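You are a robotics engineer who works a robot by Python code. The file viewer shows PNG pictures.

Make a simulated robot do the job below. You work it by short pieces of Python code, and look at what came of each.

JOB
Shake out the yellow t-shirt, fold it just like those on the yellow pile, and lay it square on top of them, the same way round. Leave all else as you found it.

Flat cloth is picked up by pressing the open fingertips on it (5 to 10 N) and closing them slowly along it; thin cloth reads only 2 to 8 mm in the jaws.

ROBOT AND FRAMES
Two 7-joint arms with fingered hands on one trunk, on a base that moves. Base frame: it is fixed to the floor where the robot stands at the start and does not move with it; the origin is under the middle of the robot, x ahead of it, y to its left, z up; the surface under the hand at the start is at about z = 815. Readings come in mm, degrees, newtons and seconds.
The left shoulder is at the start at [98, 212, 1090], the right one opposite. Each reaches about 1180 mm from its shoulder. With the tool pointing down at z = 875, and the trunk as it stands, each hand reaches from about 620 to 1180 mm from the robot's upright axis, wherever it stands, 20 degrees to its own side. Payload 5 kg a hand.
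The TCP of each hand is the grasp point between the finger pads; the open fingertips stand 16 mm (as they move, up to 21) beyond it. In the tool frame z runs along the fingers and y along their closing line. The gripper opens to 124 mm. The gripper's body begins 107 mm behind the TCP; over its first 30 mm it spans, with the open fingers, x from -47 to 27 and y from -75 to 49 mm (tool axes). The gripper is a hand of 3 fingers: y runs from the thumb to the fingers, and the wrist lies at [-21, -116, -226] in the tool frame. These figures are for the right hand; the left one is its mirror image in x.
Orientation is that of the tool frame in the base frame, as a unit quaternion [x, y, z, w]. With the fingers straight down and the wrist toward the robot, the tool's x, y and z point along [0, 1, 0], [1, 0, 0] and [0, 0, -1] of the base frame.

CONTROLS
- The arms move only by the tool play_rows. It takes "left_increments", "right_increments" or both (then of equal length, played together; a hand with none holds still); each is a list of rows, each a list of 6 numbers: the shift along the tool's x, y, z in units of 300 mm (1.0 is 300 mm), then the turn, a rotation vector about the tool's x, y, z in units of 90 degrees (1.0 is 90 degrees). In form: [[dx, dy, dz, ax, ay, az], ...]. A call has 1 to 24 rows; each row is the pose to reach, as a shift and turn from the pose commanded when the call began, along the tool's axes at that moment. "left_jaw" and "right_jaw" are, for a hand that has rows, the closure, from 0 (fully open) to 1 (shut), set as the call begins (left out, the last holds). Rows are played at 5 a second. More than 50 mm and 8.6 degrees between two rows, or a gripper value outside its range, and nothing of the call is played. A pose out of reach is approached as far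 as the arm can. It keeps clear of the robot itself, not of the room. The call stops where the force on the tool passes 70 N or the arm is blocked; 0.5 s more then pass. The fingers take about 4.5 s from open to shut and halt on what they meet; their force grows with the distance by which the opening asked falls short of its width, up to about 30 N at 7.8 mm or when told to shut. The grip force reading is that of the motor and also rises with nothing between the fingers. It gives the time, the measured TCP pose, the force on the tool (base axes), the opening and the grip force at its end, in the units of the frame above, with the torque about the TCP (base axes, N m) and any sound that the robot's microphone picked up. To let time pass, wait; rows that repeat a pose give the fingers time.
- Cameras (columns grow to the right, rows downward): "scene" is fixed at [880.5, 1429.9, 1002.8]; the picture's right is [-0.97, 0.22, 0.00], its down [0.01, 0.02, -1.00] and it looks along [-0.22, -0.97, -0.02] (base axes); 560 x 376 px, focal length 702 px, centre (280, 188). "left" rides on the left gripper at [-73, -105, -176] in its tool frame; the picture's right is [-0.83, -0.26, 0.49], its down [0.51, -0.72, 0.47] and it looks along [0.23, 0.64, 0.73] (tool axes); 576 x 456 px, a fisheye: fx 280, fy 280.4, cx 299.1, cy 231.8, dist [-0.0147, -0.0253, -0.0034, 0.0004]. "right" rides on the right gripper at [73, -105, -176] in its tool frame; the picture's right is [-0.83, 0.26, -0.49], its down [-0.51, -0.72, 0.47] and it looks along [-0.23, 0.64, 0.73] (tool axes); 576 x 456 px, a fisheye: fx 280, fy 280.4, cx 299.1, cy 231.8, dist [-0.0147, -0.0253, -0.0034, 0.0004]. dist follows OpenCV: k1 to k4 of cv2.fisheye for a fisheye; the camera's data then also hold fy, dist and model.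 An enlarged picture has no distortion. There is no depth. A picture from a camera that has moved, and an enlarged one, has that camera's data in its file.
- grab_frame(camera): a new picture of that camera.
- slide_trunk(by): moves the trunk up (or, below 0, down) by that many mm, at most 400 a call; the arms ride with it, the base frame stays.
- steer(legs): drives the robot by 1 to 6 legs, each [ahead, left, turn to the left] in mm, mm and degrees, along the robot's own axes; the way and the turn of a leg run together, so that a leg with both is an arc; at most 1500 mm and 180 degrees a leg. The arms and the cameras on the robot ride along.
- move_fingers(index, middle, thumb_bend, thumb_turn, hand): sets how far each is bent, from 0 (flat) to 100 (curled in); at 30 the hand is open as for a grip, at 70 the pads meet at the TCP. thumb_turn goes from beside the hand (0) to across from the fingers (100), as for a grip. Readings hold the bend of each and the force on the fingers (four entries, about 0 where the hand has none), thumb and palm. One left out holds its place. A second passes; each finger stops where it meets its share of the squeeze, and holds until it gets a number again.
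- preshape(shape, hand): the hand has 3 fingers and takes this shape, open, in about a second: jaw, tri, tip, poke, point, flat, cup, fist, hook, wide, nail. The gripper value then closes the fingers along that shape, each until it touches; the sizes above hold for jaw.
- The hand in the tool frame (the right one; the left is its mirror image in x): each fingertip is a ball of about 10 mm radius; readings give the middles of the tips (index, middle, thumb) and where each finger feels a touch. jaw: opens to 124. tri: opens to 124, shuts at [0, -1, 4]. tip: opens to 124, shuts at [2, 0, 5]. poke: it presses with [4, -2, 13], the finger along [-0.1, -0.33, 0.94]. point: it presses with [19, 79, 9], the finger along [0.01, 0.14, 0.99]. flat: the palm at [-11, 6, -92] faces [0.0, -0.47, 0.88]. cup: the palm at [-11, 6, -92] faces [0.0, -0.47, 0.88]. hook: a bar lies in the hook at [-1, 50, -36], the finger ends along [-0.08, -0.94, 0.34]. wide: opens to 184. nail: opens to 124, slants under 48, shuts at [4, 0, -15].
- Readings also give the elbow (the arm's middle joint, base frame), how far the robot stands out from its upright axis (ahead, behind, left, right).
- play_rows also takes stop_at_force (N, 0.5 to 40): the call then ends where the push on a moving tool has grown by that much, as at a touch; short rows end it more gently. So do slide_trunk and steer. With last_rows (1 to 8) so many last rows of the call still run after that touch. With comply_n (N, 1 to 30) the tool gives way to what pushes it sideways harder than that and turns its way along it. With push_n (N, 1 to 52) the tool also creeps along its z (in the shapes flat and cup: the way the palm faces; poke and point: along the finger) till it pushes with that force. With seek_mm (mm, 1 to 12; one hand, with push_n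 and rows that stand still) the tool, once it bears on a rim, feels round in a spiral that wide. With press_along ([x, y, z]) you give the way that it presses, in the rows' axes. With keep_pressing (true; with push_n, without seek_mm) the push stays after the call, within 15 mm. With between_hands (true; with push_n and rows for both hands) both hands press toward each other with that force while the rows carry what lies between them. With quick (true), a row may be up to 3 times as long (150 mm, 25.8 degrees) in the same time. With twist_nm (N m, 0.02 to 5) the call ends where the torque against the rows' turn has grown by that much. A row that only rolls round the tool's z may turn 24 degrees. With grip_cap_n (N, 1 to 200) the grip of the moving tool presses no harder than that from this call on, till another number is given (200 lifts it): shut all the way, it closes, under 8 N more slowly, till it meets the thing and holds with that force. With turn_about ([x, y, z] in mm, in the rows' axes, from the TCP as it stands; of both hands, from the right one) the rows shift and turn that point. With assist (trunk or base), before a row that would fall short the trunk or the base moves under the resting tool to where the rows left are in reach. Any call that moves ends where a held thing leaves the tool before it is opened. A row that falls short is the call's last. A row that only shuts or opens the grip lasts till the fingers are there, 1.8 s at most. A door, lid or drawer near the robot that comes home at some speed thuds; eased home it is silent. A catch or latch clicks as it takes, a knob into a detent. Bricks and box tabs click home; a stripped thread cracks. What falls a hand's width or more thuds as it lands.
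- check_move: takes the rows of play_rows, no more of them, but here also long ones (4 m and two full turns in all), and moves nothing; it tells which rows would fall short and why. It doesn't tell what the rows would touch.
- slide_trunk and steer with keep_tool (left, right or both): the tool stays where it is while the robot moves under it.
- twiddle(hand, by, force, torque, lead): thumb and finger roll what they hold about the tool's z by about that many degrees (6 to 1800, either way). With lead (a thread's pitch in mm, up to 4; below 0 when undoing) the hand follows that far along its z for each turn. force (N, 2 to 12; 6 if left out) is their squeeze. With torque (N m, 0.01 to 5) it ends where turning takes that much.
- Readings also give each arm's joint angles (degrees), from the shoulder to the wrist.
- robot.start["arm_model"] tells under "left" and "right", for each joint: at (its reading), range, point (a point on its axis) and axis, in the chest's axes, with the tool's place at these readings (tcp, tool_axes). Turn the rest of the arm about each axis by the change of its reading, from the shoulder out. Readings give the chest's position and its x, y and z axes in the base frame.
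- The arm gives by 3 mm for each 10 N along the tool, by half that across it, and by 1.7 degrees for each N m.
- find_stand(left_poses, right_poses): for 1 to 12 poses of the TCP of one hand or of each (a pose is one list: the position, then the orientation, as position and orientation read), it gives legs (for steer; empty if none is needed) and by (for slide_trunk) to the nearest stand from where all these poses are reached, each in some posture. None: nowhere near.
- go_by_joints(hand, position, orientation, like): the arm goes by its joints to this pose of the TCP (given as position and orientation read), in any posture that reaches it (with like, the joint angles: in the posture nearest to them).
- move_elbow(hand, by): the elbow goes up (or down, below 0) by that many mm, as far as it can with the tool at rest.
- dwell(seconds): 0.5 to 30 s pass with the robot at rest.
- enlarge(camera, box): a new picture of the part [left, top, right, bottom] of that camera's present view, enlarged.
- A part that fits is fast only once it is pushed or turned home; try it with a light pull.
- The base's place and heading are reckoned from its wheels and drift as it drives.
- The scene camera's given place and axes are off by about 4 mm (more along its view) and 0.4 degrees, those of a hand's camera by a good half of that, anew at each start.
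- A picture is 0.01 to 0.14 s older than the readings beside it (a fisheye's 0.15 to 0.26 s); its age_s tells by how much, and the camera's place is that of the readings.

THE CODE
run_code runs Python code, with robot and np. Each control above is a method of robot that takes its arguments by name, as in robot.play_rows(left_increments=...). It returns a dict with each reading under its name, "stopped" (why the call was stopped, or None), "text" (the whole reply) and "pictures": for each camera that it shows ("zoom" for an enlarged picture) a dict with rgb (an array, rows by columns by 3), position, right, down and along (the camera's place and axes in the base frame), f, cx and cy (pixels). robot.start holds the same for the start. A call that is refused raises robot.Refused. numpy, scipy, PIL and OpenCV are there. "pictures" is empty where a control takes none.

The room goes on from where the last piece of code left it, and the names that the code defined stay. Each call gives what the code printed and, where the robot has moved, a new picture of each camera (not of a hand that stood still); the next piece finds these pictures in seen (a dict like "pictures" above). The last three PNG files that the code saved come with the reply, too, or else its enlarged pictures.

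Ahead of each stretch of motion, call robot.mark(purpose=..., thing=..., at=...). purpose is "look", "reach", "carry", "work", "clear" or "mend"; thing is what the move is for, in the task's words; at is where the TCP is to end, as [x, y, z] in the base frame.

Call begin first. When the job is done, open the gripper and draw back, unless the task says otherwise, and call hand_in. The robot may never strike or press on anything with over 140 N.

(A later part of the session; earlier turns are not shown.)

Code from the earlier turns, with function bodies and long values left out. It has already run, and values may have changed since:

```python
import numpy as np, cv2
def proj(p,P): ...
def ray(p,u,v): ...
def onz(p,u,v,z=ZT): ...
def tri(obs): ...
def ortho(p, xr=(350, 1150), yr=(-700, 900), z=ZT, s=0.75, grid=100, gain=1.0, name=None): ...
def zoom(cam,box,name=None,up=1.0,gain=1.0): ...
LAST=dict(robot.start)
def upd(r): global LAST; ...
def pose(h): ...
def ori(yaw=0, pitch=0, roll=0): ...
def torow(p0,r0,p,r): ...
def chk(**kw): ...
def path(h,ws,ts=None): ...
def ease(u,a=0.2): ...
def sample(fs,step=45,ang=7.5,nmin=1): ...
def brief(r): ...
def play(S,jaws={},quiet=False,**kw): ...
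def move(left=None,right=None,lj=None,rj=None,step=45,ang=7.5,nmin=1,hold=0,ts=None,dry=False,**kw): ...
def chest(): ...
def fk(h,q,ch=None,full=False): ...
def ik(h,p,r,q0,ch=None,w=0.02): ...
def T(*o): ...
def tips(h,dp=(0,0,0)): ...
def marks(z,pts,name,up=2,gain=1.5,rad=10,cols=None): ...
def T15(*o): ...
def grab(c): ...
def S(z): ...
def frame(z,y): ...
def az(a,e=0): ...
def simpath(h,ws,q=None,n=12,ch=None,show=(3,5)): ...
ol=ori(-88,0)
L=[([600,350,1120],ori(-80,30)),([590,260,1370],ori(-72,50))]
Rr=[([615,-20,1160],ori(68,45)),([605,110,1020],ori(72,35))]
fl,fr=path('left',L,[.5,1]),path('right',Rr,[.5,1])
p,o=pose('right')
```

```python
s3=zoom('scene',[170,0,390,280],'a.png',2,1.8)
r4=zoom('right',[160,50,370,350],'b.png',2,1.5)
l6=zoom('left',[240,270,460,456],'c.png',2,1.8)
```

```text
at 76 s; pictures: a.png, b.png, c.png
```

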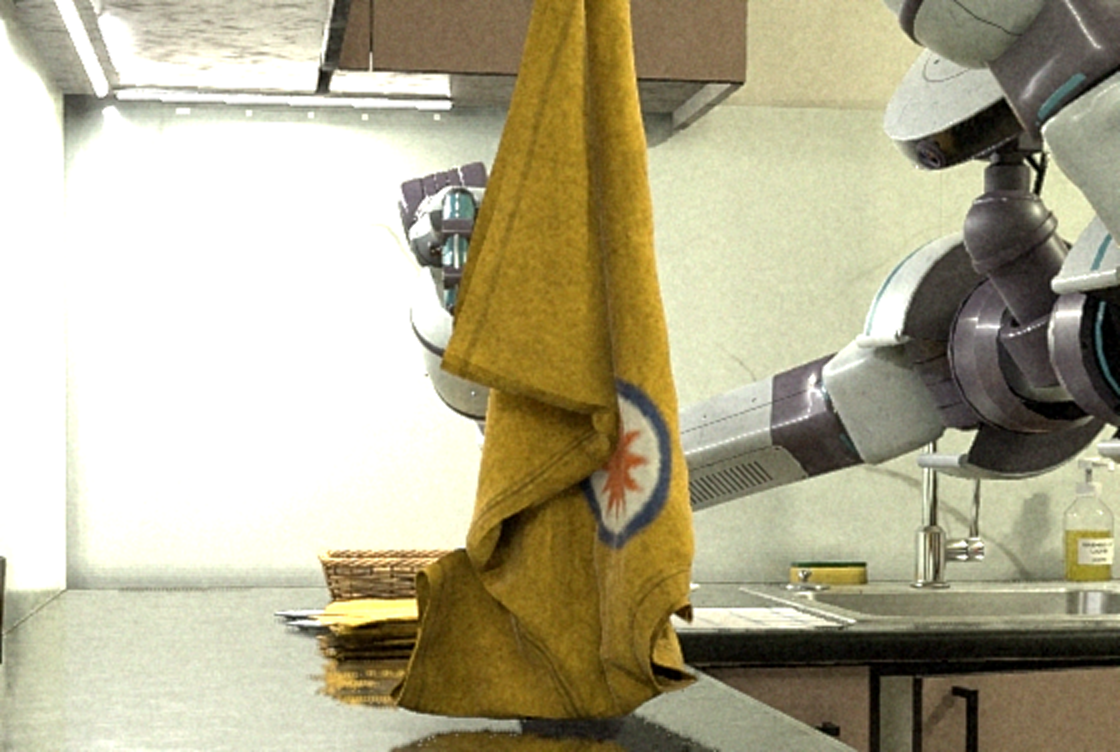

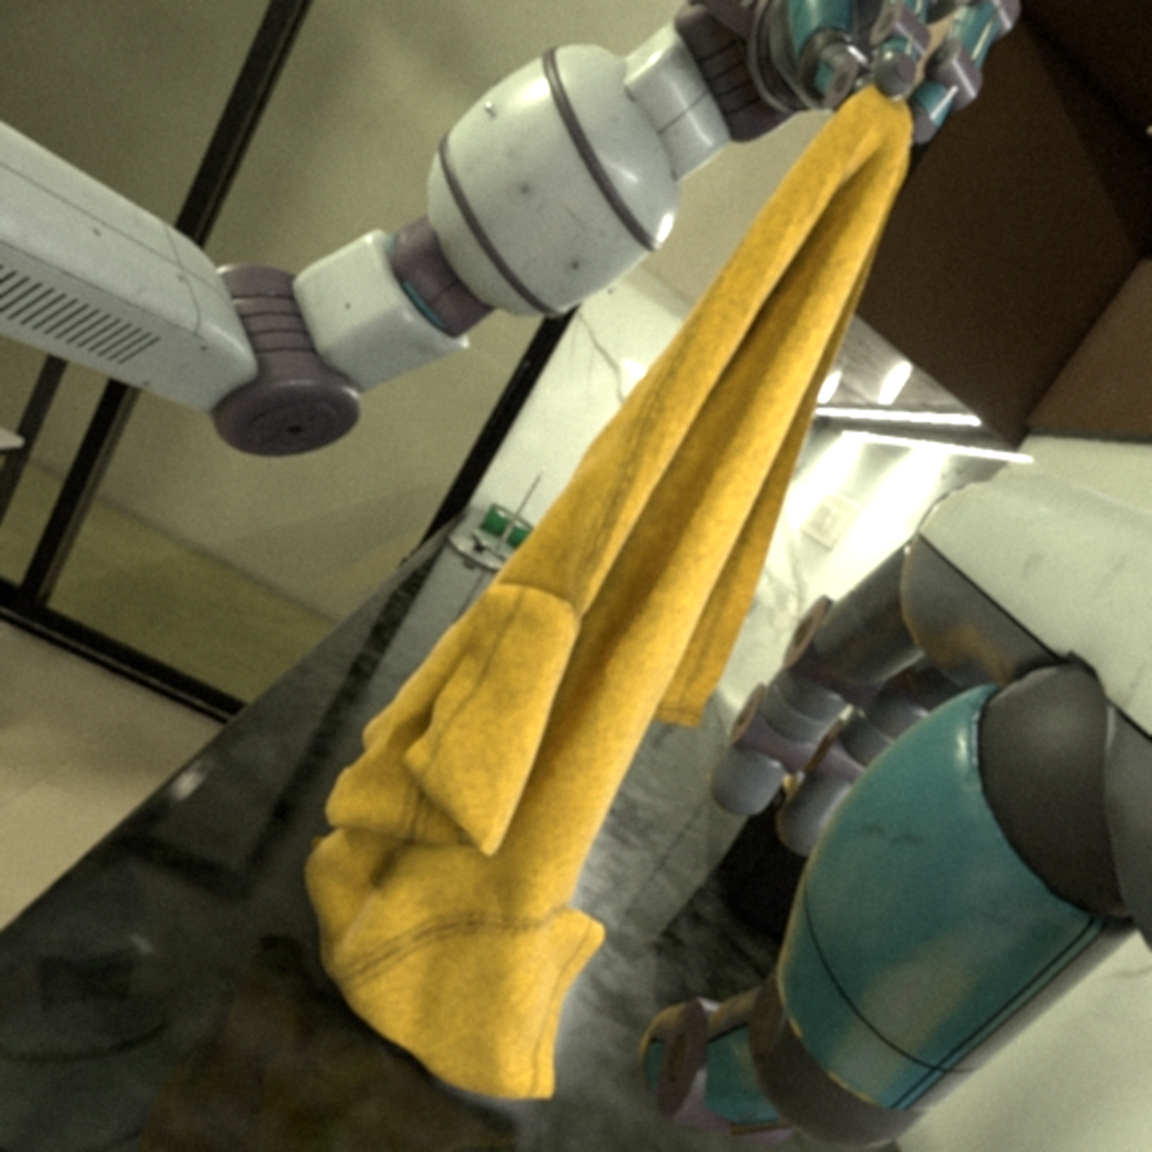

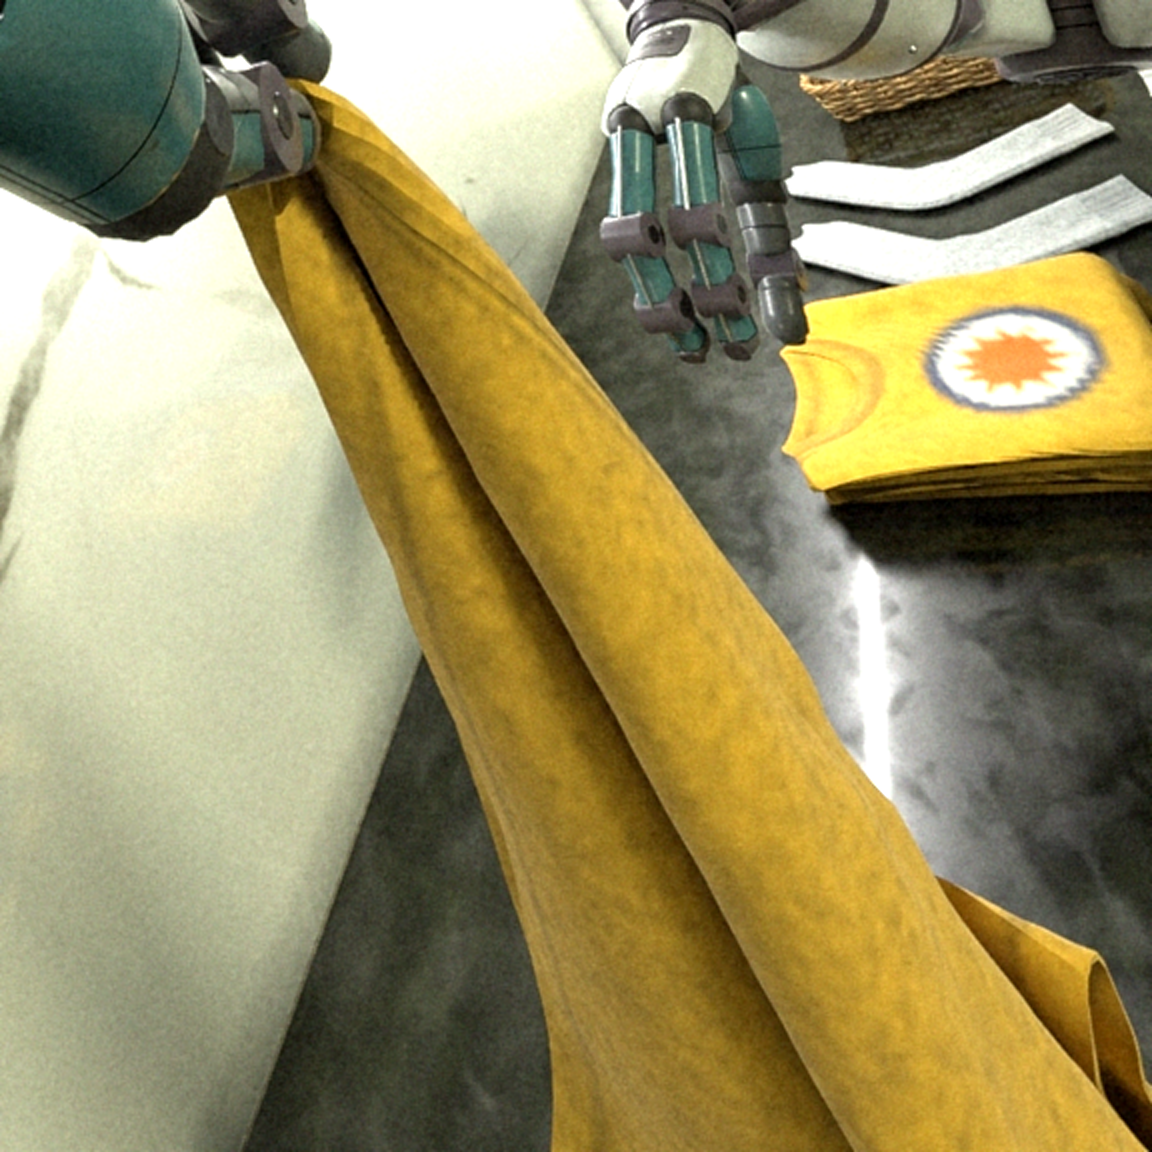

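```python
s5=zoom('scene',[225,95,325,185],'a.png',2,1.9)
r5=zoom('right',[262,175,322,245],'b.png',2,1.6)
print(T((S(s3),442,367),(r4,698,727)), T((S(s3),535,0),(r4,868,255)), T((S(s3),493,388),(r4,660,720)))
print(LAST['left_position'])
```

```text
(array([ 693.6,  255.8, 1051.2]), array([1.4, 1.4])) (array([ 621. ,  213.7, 1293.1]), array([2.9, 2.9])) (array([ 666.5,  257.3, 1041. ]), array([7.2, 7.2]))
[590.7, 259.0, 1369.8]
at 76 s; pictures: a.png, b.png
```

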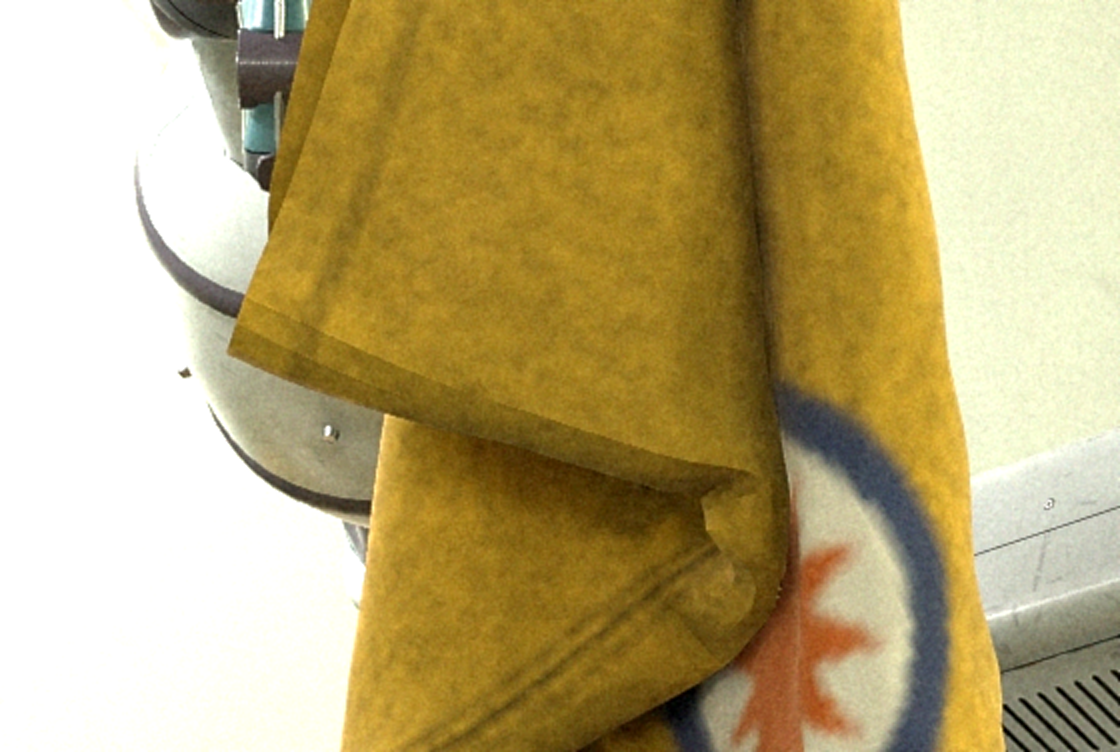

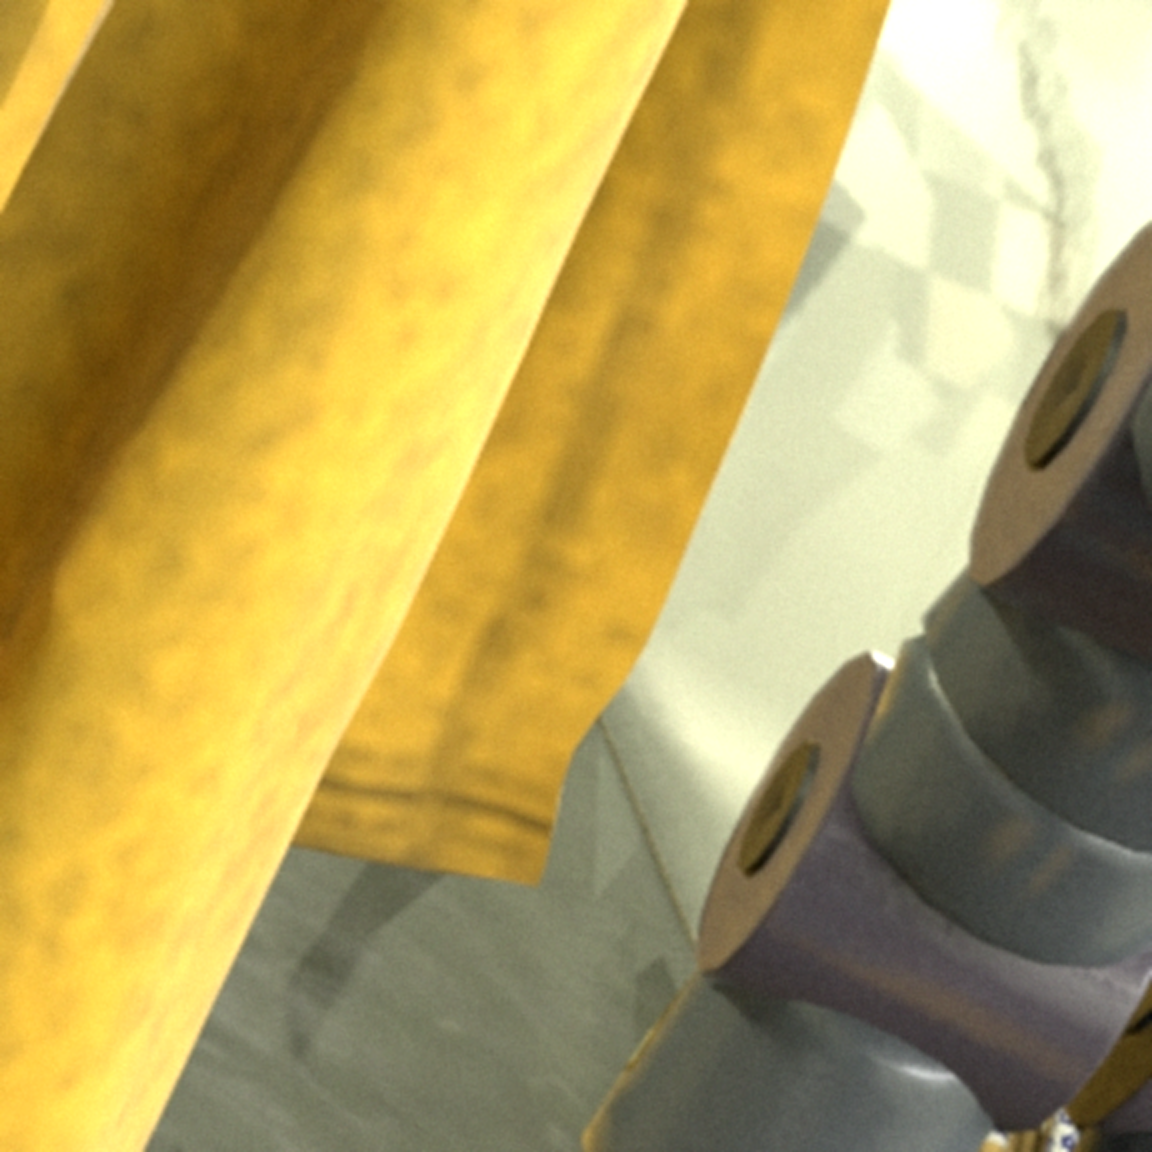

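```python
og=frame(az(138,0),az(48,0))
L=[([540,255,1375],ori(-107,45))]
Rr=[([685,125,1070],og)]
simpath('right',Rr,n=6); simpath('left',L,n=3)
move(L,Rr,dry=True)
```

```text
[ 631.    4. 1087.] [ 98  43 -39 115 111 -58  -8] 0.0 [[434, -522, 943], [644, -225, 1196]]
   [ 642.   28. 1083.] [ 98  39 -41 109 115 -59   0] 0.0 [[453, -495, 934], [683, -205, 1177]]
   [ 653.   52. 1080.] [ 98  35 -43 104 119 -60   8] 0.0 [[467, -468, 921], [717, -183, 1151]]
   [ 663.   77. 1077.] [ 97  32 -44 100 123 -60  15] 0.0 [[477, -443, 908], [744, -161, 1119]]
   [ 674.  101. 1073.] [ 95  29 -46  96 127 -59  23] 0.0 [[482, -420, 892], [764, -137, 1085]]
   [ 685.  125. 1070.] [ 94  26 -47  93 131 -56  31] 0.0 [[485, -397, 874], [775, -112, 1049]]
   [ 574.  258. 1372.] [110  55 -16  99 137 -76 -22] 0.0 [[377, 600, 1048], [568, 504, 1436]]
   [ 557.  256. 1373.] [113  51 -16  94 143 -84 -24] 0.0 [[410, 574, 1052], [601, 497, 1444]]
   [ 540.  255. 1375.] [115  45 -16  91 149 -92 -25] 0.0 [[441, 545, 1058], [631, 480, 1452]]
15 rows: every row is in reach
left fingertips at the last pose, as now bent (base frame): [[528.0, 251.0, 1375.0], [553.0, 247.0, 1375.0], [542.0, 259.0, 1365.0]]
right fingertips at the last pose, as now bent (base frame): [[706.0, 157.0, 1077.0], [706.0, 157.0, 1053.0], [656.0, 99.0, 1069.0]]
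at 76 s; pictures: scene
```

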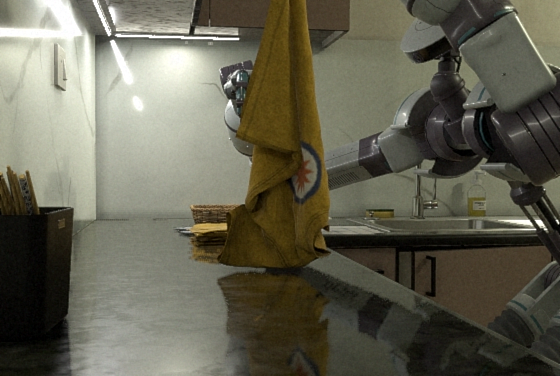

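```python
robot.mark(purpose='reach',thing='yellow t-shirt (second hem corner)',at=[605,210,1068])
r=upd(robot.move_elbow(hand='right',by=100));brief(r)
simpath('right',Rr+[([605,210,1068],og)],n=4)
```

```text
t 77.0 stopped None
 left p[590.4, 259.1, 1369.8] F[-0.1, 0.0, 0.2] gap 0.0 grip 29.5 ff[0.0, 0.1, 0.1, 0.2, 0.0, 0.1] j[109, 61, -16, 104, 131, -66, -17] el[340, 624, 1050]
 right p[620.4, -20.2, 1089.9] F[-0.1, -0.2, 0.4] gap 55.8 grip 0.1 ff[0.0, 0.0, 0.0, 0.0, 0.1, 0.0] j[114, 57, -60, 121, 119, -42, -24] el[383, -596, 1049] 
 [-3.2, -0.5, 0.2] [82.0, 0.0, 1101.0] []
   [ 663.   -3. 1082.] [113  49 -61 106 132 -50 -16] 0.0 [[430, -553, 1029], [700, -235, 1179]]
   [ 681.   41. 1076.] [107  40 -58  98 137 -55   1] 0.0 [[468, -498, 983], [757, -195, 1129]]
   [ 685.  105. 1071.] [102  33 -58  94 141 -53  19] 0.0 [[489, -444, 936], [776, -133, 1067]]
   [ 605.  210. 1068.] [102  28 -65 104 138 -37  30] 0.0 [[505, -409, 927], [695, -27, 1047]]
at 77 s; pictures: scene
```

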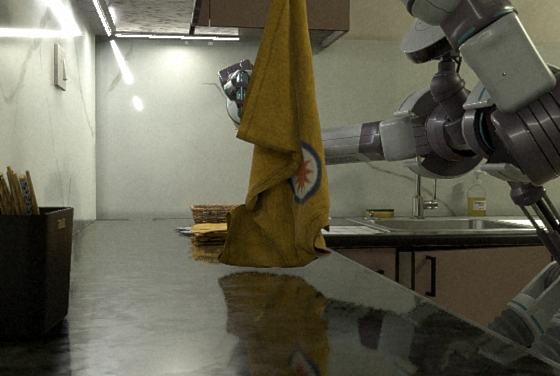

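```python
L=[([535,255,1400],ori(-107,48))]
Rr=[([680,125,1098],og)]
r=move(L,Rr,rj=0.72,hold=4)
s5=zoom('scene',[215,70,345,180],'a.png',2,1.9)
```

```text
t 81.6 stopped None
 left p[535.7, 254.9, 1400.6] F[0.2, 0.2, -0.1] gap 0.0 grip 30.2 ff[0.1, 0.0, 0.0, 0.1, 0.1, 0.0] j[116, 44, -14, 90, 148, -91, -22] el[452, 535, 1061]
 right p[679.3, 125.5, 1097.3] F[-0.5, -0.2, -0.3] gap 34.5 grip 0.1 ff[0.1, 0.0, 0.1, 0.1, 0.1, 0.1] j[102, 31, -57, 94, 142, -50, 27] el[497, -430, 935] 
 [-3.2, -0.5, 0.2] [82.1, 0.1, 1101.3] ["left joints allow a turn about the tool's z of: [50.0, -150.0]", "right joints allow a turn about the tool's z of: [130.0, -130.0]"]
at 82 s; pictures: scene, right, left, a.png
```

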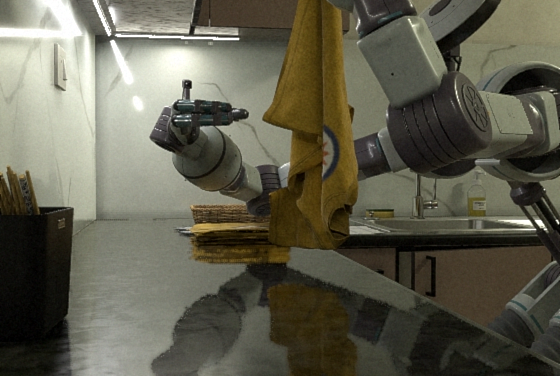

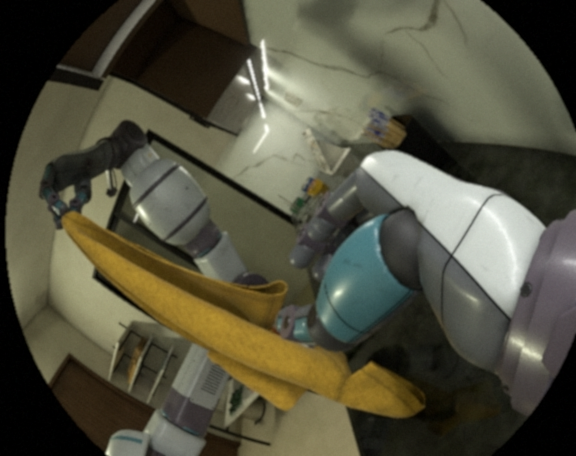

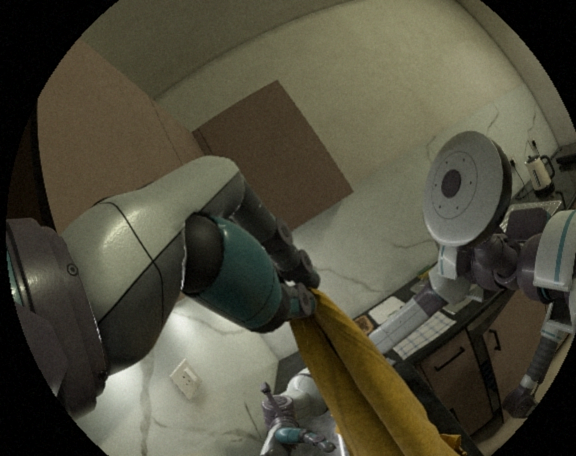

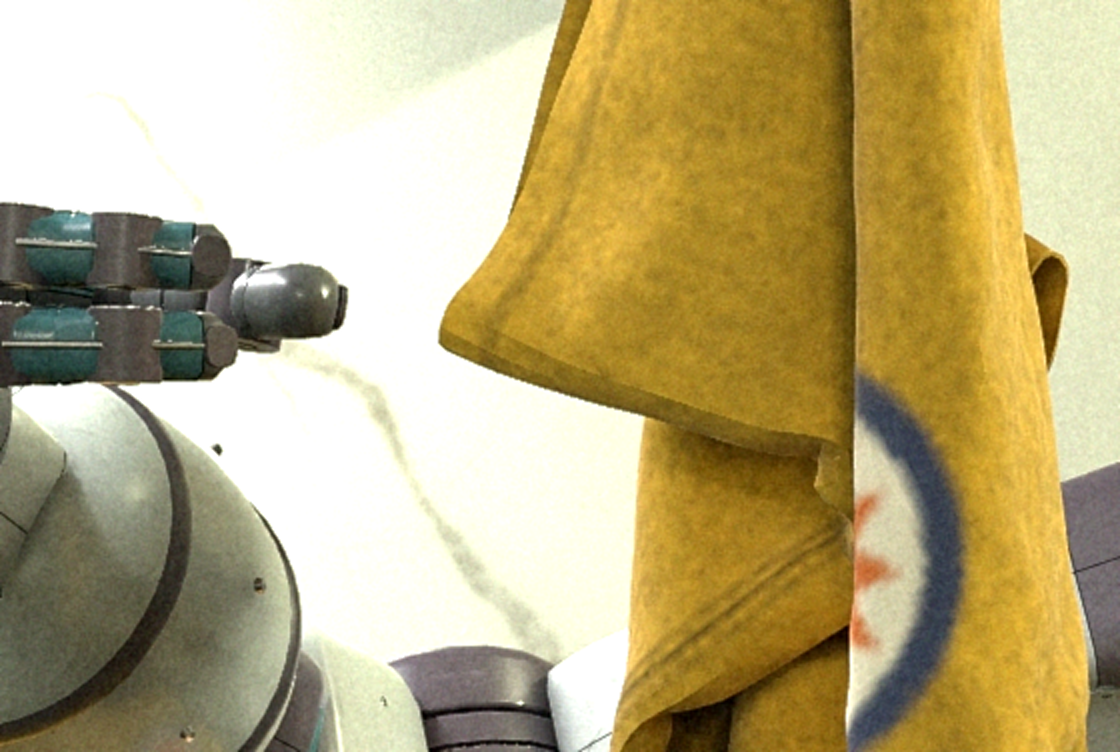

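```python
s5=zoom('scene',[215,70,345,180],'a.png',2,1.9)
r5=zoom('right',[205,255,315,350],'b.png',2,1.7)
```

```text
at 82 s; pictures: a.png, b.png
```

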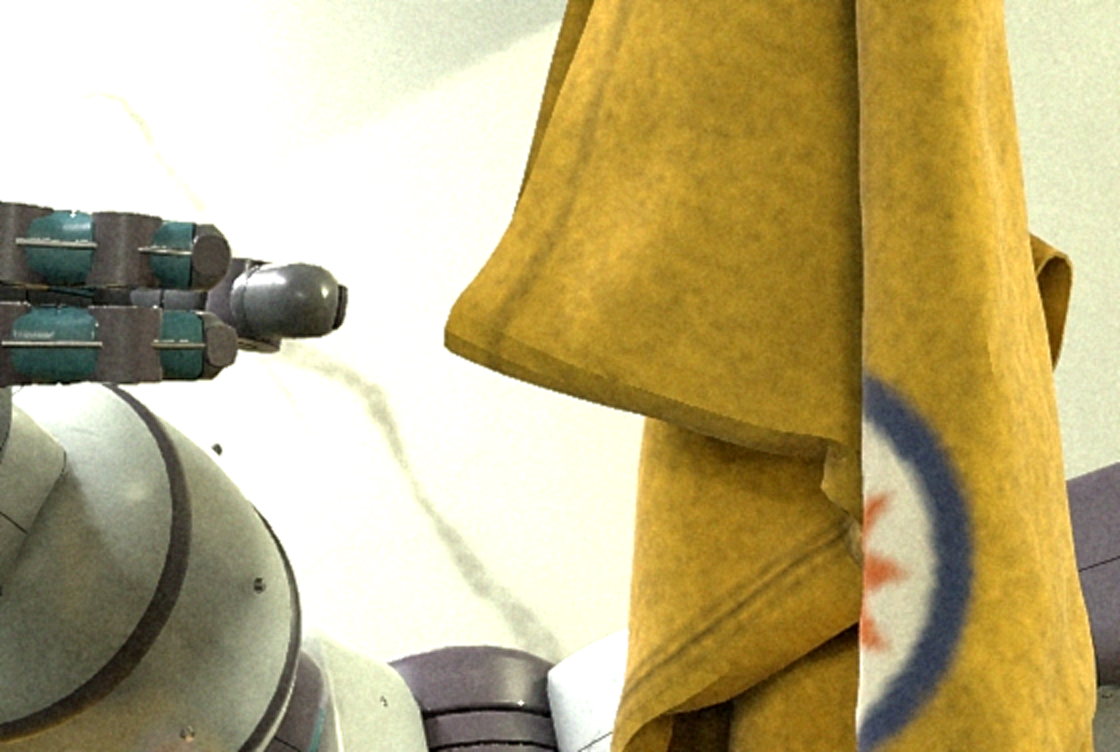

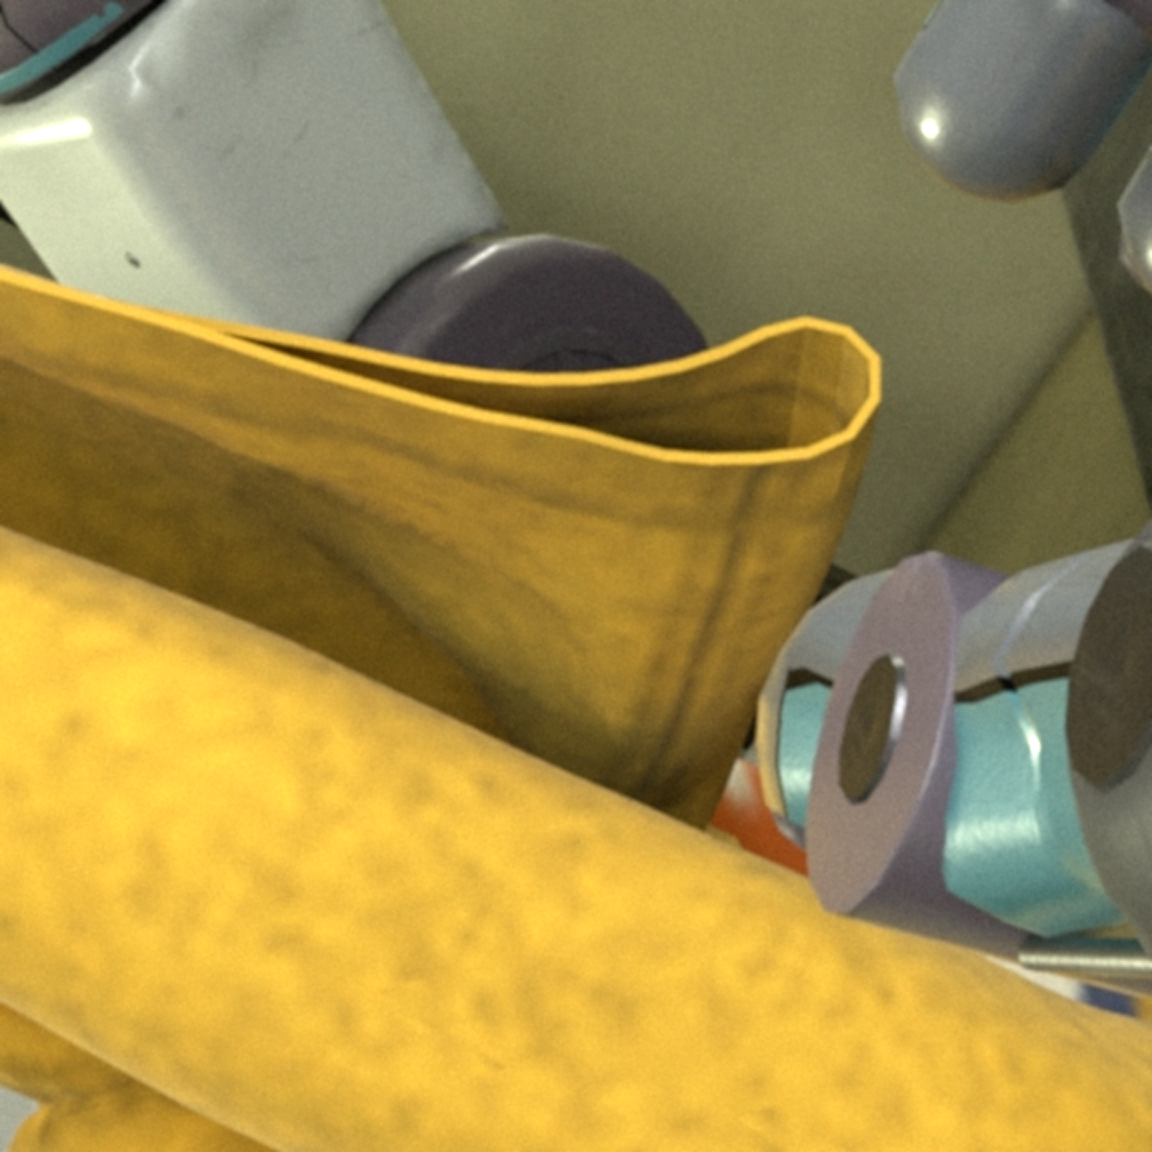

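```python
def match(pa,uv,pb,poly,k=2):
    poly=np.array(poly,float); best=None
    for i in range(len(poly)-1):
        for t in np.linspace(0,1,21):
            q=poly[i]*(1-t)+poly[i+1]*t
            X,e=tri([(pa,uv[0]/k,uv[1]/k),(pb,q[0]/k,q[1]/k)])
            if best is None or e[0]<best[1]: best=(np.round(X,1),round(e[0],2),q.round())
    return best
print('corner',T((S(s5),445,340),(r5,878,380)))
seam=[(878,400),(840,540),(770,680),(710,825)]
hemf=[(810,320),(700,355),(560,380),(400,365),(200,320),(0,272)]
hemb=[(810,455),(670,455),(560,425),(400,395),(200,320),(0,272)]
for uv in [(500,370),(560,390),(645,415)]: print('seam',match(S(s5),uv,r5,seam))
for uv in [(500,245),(515,210),(540,150),(570,60)]: print('hemF',match(S(s5),uv,r5,hemf),'hemB',match(S(s5),uv,r5,hemb))
print('fold',match(S(s5),(640,450),r5,[(0,530),(400,690),(710,830),(1000,960),(1150,1040)]))
```

```text
corner (array([ 640.6,  221.8, 1078.7]), array([3.1, 3.1]))
seam (array([ 619.8,  198.1, 1075.4]), 0.01, array([794., 631.]))
seam (array([ 606.8,  212. , 1069.7]), 0.03, array([770., 680.]))
seam (array([ 586.6,  222.5, 1062.9]), 0.05, array([725., 789.]))
hemF (array([ 624.8,  222.3, 1106.2]), 0.17, array([581., 376.])) hemB (array([ 622.7,  212.1, 1106.9]), 0.03, array([566., 426.]))
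hemF (array([ 620.7,  221.2, 1115.2]), 0.05, array([496., 374.])) hemB (array([ 619.1,  213.7, 1115.9]), 0.06, array([480., 410.]))
hemF (array([ 614.3,  222.1, 1130.7]), 0.11, array([350., 354.])) hemB (array([ 613.4,  218.2, 1131.1]), 0.08, array([340., 372.]))
hemF (array([ 606.9,  224.2, 1153.8]), 0.16, array([140., 306.])) hemB (array([ 606.9,  224.2, 1153.8]), 0.16, array([140., 306.]))
fold (array([ 585.8,  214.2, 1054.4]), 0.26, array([782., 862.]))
at 82 s; pictures: none, as the robot has not moved
```

```python
og=frame(az(150,0),az(60,0))
Rr=[([685,205,1096],og),([616,220,1096],og)]
simpath('right',Rr,n=4)
r=move(right=Rr,step=25,rj=0.68)
s5=zoom('scene',[225,75,325,160],'a.png',2,1.9)
r5=zoom('right',[235,225,345,350],'b.png',1.5,1.7)
```

```text
[ 684.  173. 1096.] [104  23 -58  87 143 -55  24] 0.0 [[524, -373, 938], [797, -53, 1075]]
   [ 685.  203. 1096.] [106  18 -59  80 144 -61  22] 0.0 [[540, -329, 944], [820, -11, 1075]]
   [ 666.  215. 1096.] [105  18 -60  83 144 -59  23] 0.0 [[539, -328, 940], [803, 2, 1075]]
   [ 616.  220. 1096.] [103  20 -60  92 142 -54  26] 0.0 [[530, -347, 930], [753, 7, 1075]]
t 84.2 stopped stopped in row 8 (right hand): the arm was blocked; the commanded pose is now the measured one
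 left p[534.7, 255.8, 1400.5] F[0.2, 0.2, 0.0] gap 0.0 grip 30.6 ff[0.0, 0.0, 0.1, 0.1, 0.0, 0.1] j[116, 44, -14, 90, 148, -91, -22] el[451, 535, 1061]
 right p[659.3, 216.6, 1097.3] F[-0.5, 0.5, 0.2] gap 39.0 grip 0.1 ff[0.0, 0.0, 0.1, 0.0, 0.0, 0.0] j[103, 17, -56, 84, 140, -60, 26] el[535, -321, 925] 
 [-3.2, -0.5, 0.2] [81.2, 0.6, 1101.6] ["right joints allow a turn about the tool's z of: [120.0, -110.0]", 'the right forearm leant on something, up to 33 N', 'stops so far: 1', 'stopped in row 8 (right hand): the arm was blocked; the commanded pose is now the measured one']
at 85 s; pictures: scene, right, a.png, b.png
```

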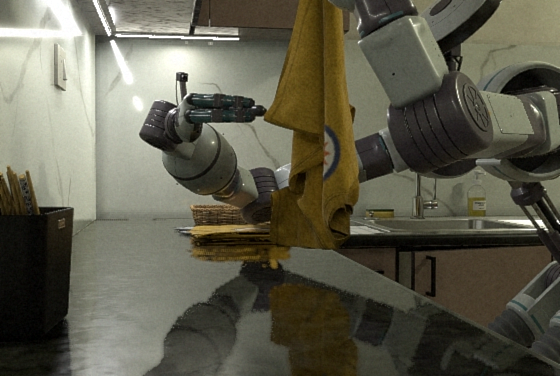

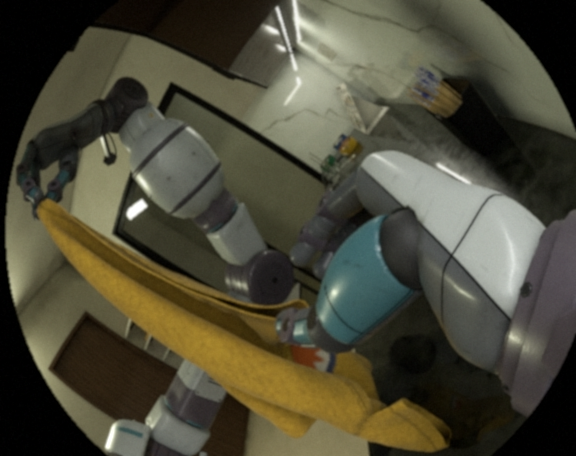

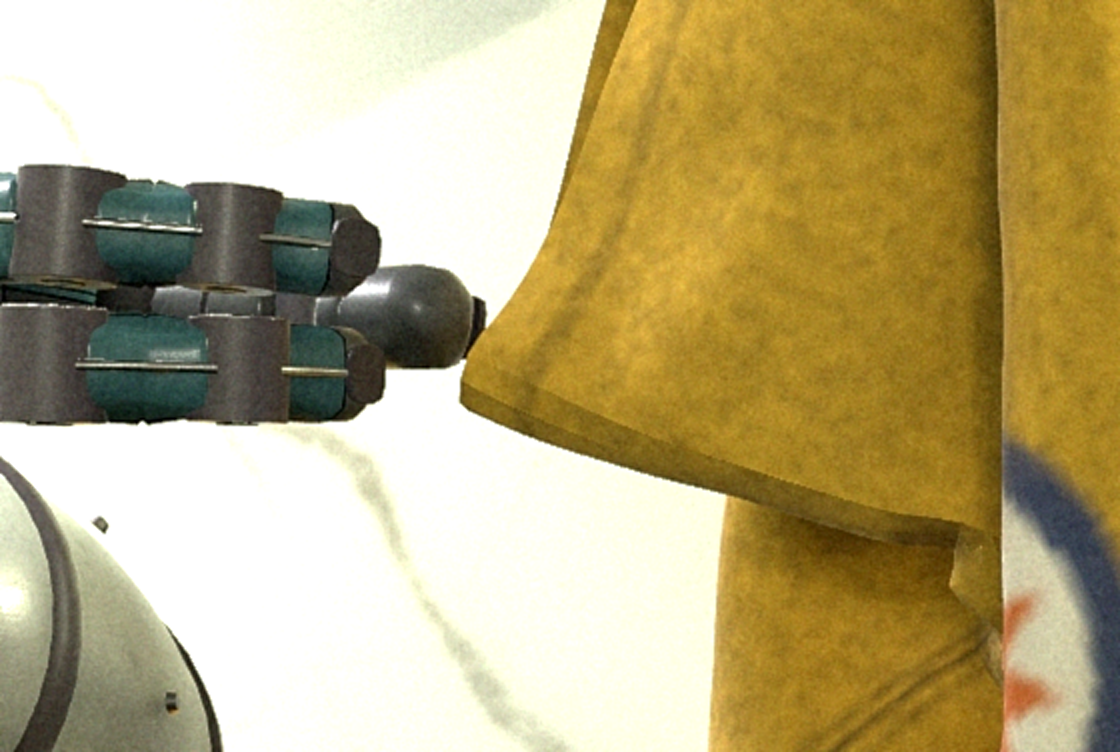

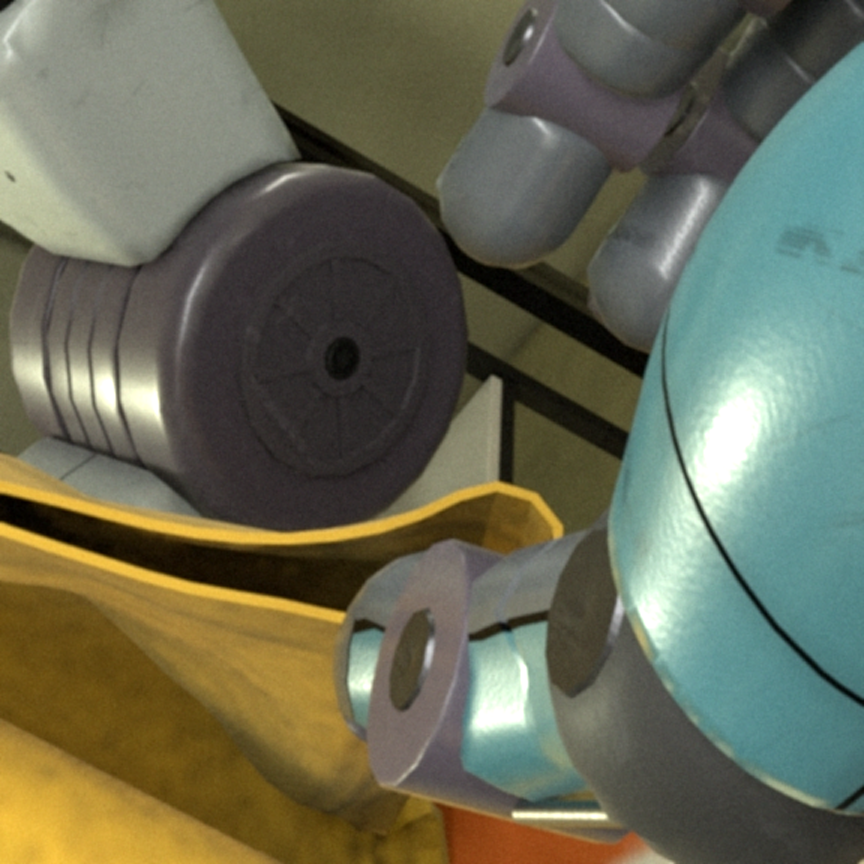

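```python
robot.mark(purpose='mend',thing='right elbow off the yellow pile',at=LAST['right_position'])
r=upd(robot.move_elbow(hand='right',by=110));brief(r)
s6=zoom('scene',[170,160,310,275],'a.png',2,1.8)
l6=zoom('left',[250,330,470,456],'b.png',1.8,1.8)
```

```text
t 86.5 stopped None
 left p[535.9, 254.8, 1400.5] F[0.1, 0.3, 0.0] gap 0.0 grip 30.3 ff[0.0, 0.1, 0.1, 0.0, 0.0, 0.0] j[116, 44, -14, 90, 148, -91, -22] el[451, 535, 1062]
 right p[660.1, 216.2, 1096.8] F[-0.4, 0.1, -0.5] gap 39.0 grip 0.1 ff[0.1, 0.0, 0.0, 0.1, 0.0, 0.0] j[116, 22, -77, 84, 163, -53, 10] el[549, -360, 1018] 
 [-3.2, -0.5, 0.2] [82.2, 0.1, 1102.2] ['the right forearm leant on something, up to 15 N', 'stops so far: 1']
at 87 s; pictures: scene, a.png, b.png
```

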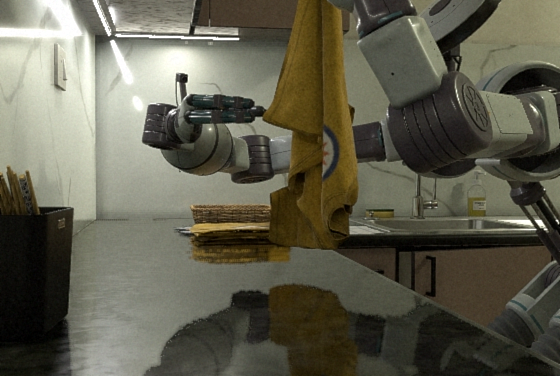

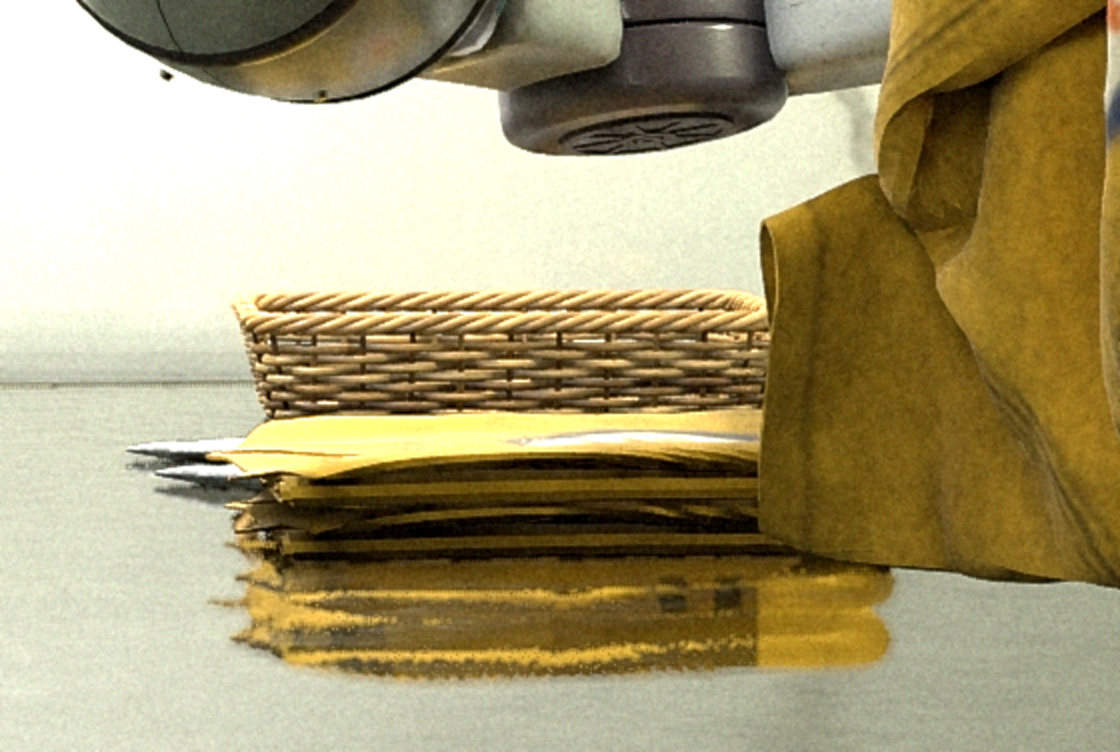

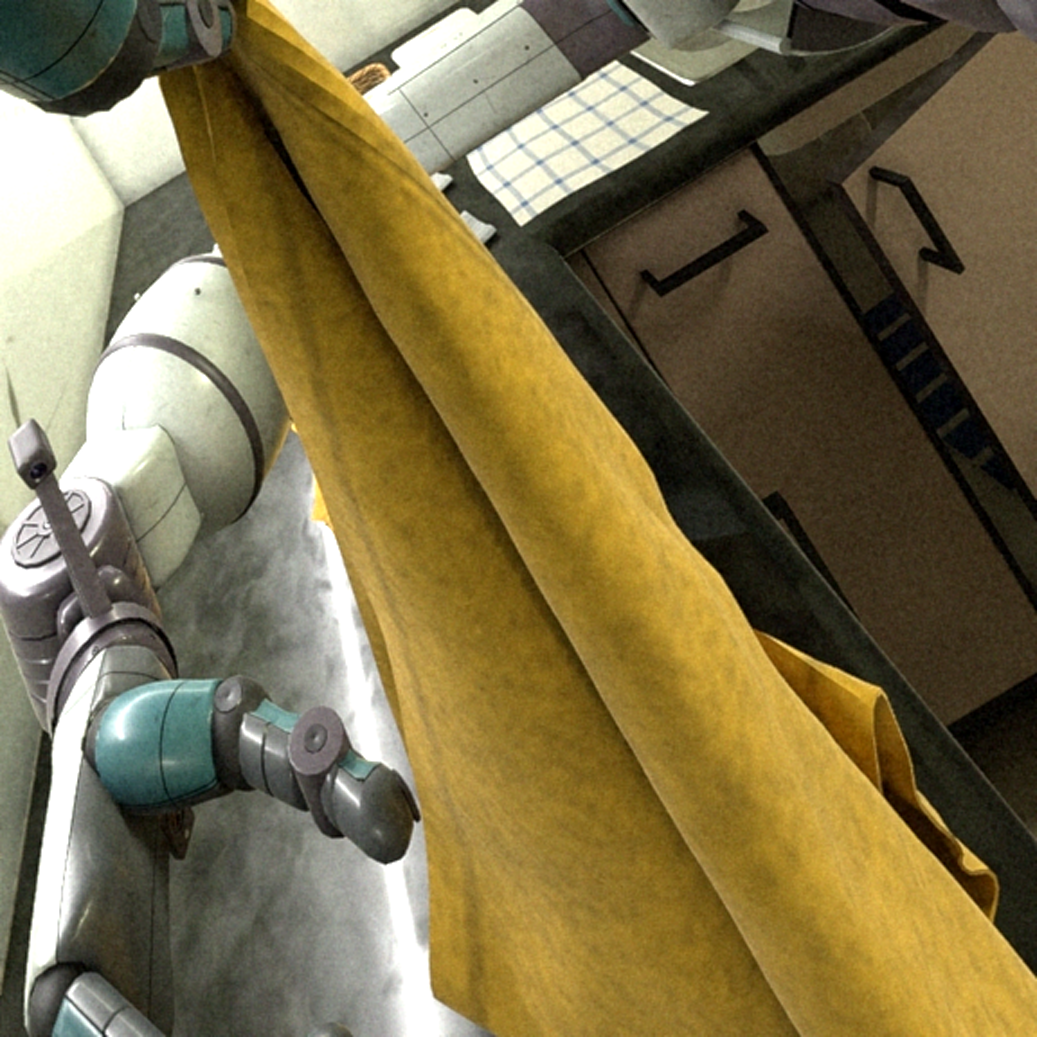

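```python
print(T15((l6,432,995,1.8),(S(s5),462,398,2)), T15((l6,432,995,1.8),(r5,530,495,1.5)))
Rr=[([616,218,1095],frame(az(148,0),az(58,0)))]
simpath('right',Rr,n=2)
robot.mark(purpose='reach',thing='yellow t-shirt (second hem corner)',at=[616,218,1095])
r=move(right=Rr,step=18)
s5=zoom('scene',[225,75,325,160],'a.png',2,1.9)
r5=zoom('right',[235,225,345,350],'b.png',1.5,1.7)
```

```text
(array([ 638.1,  220.6, 1081.4]), array([0.5, 0.5])) (array([ 641. ,  224.4, 1084.2]), array([3.9, 3.9]))
   [ 638.  217. 1096.] [115  24 -76  89 161 -49  12] 0.0 [[543, -372, 1010], [772, 2, 1075]]
   [ 616.  218. 1095.] [114  25 -76  94 160 -46  14] 0.0 [[538, -385, 1006], [746, 0, 1074]]
t 88.8 stopped None
 left p[535.7, 254.7, 1400.7] F[0.0, 0.1, 0.1] gap 0.0 grip 29.6 ff[0.0, 0.0, 0.0, 0.0, 0.1, 0.0] j[116, 44, -14, 90, 148, -91, -22] el[452, 535, 1061]
 right p[615.6, 217.4, 1095.2] F[-0.3, 0.2, -0.6] gap 39.0 grip 0.1 ff[0.1, 0.0, 0.0, 0.0, 0.0, 0.0] j[110, 24, -69, 94, 152, -48, 20] el[534, -376, 974] 
 [-3.2, -0.5, 0.2] [82.1, 0.1, 1101.7] ["right joints allow a turn about the tool's z of: [130.0, -130.0]", 'stops so far: 1']
at 89 s; pictures: scene, right, a.png, b.png
```

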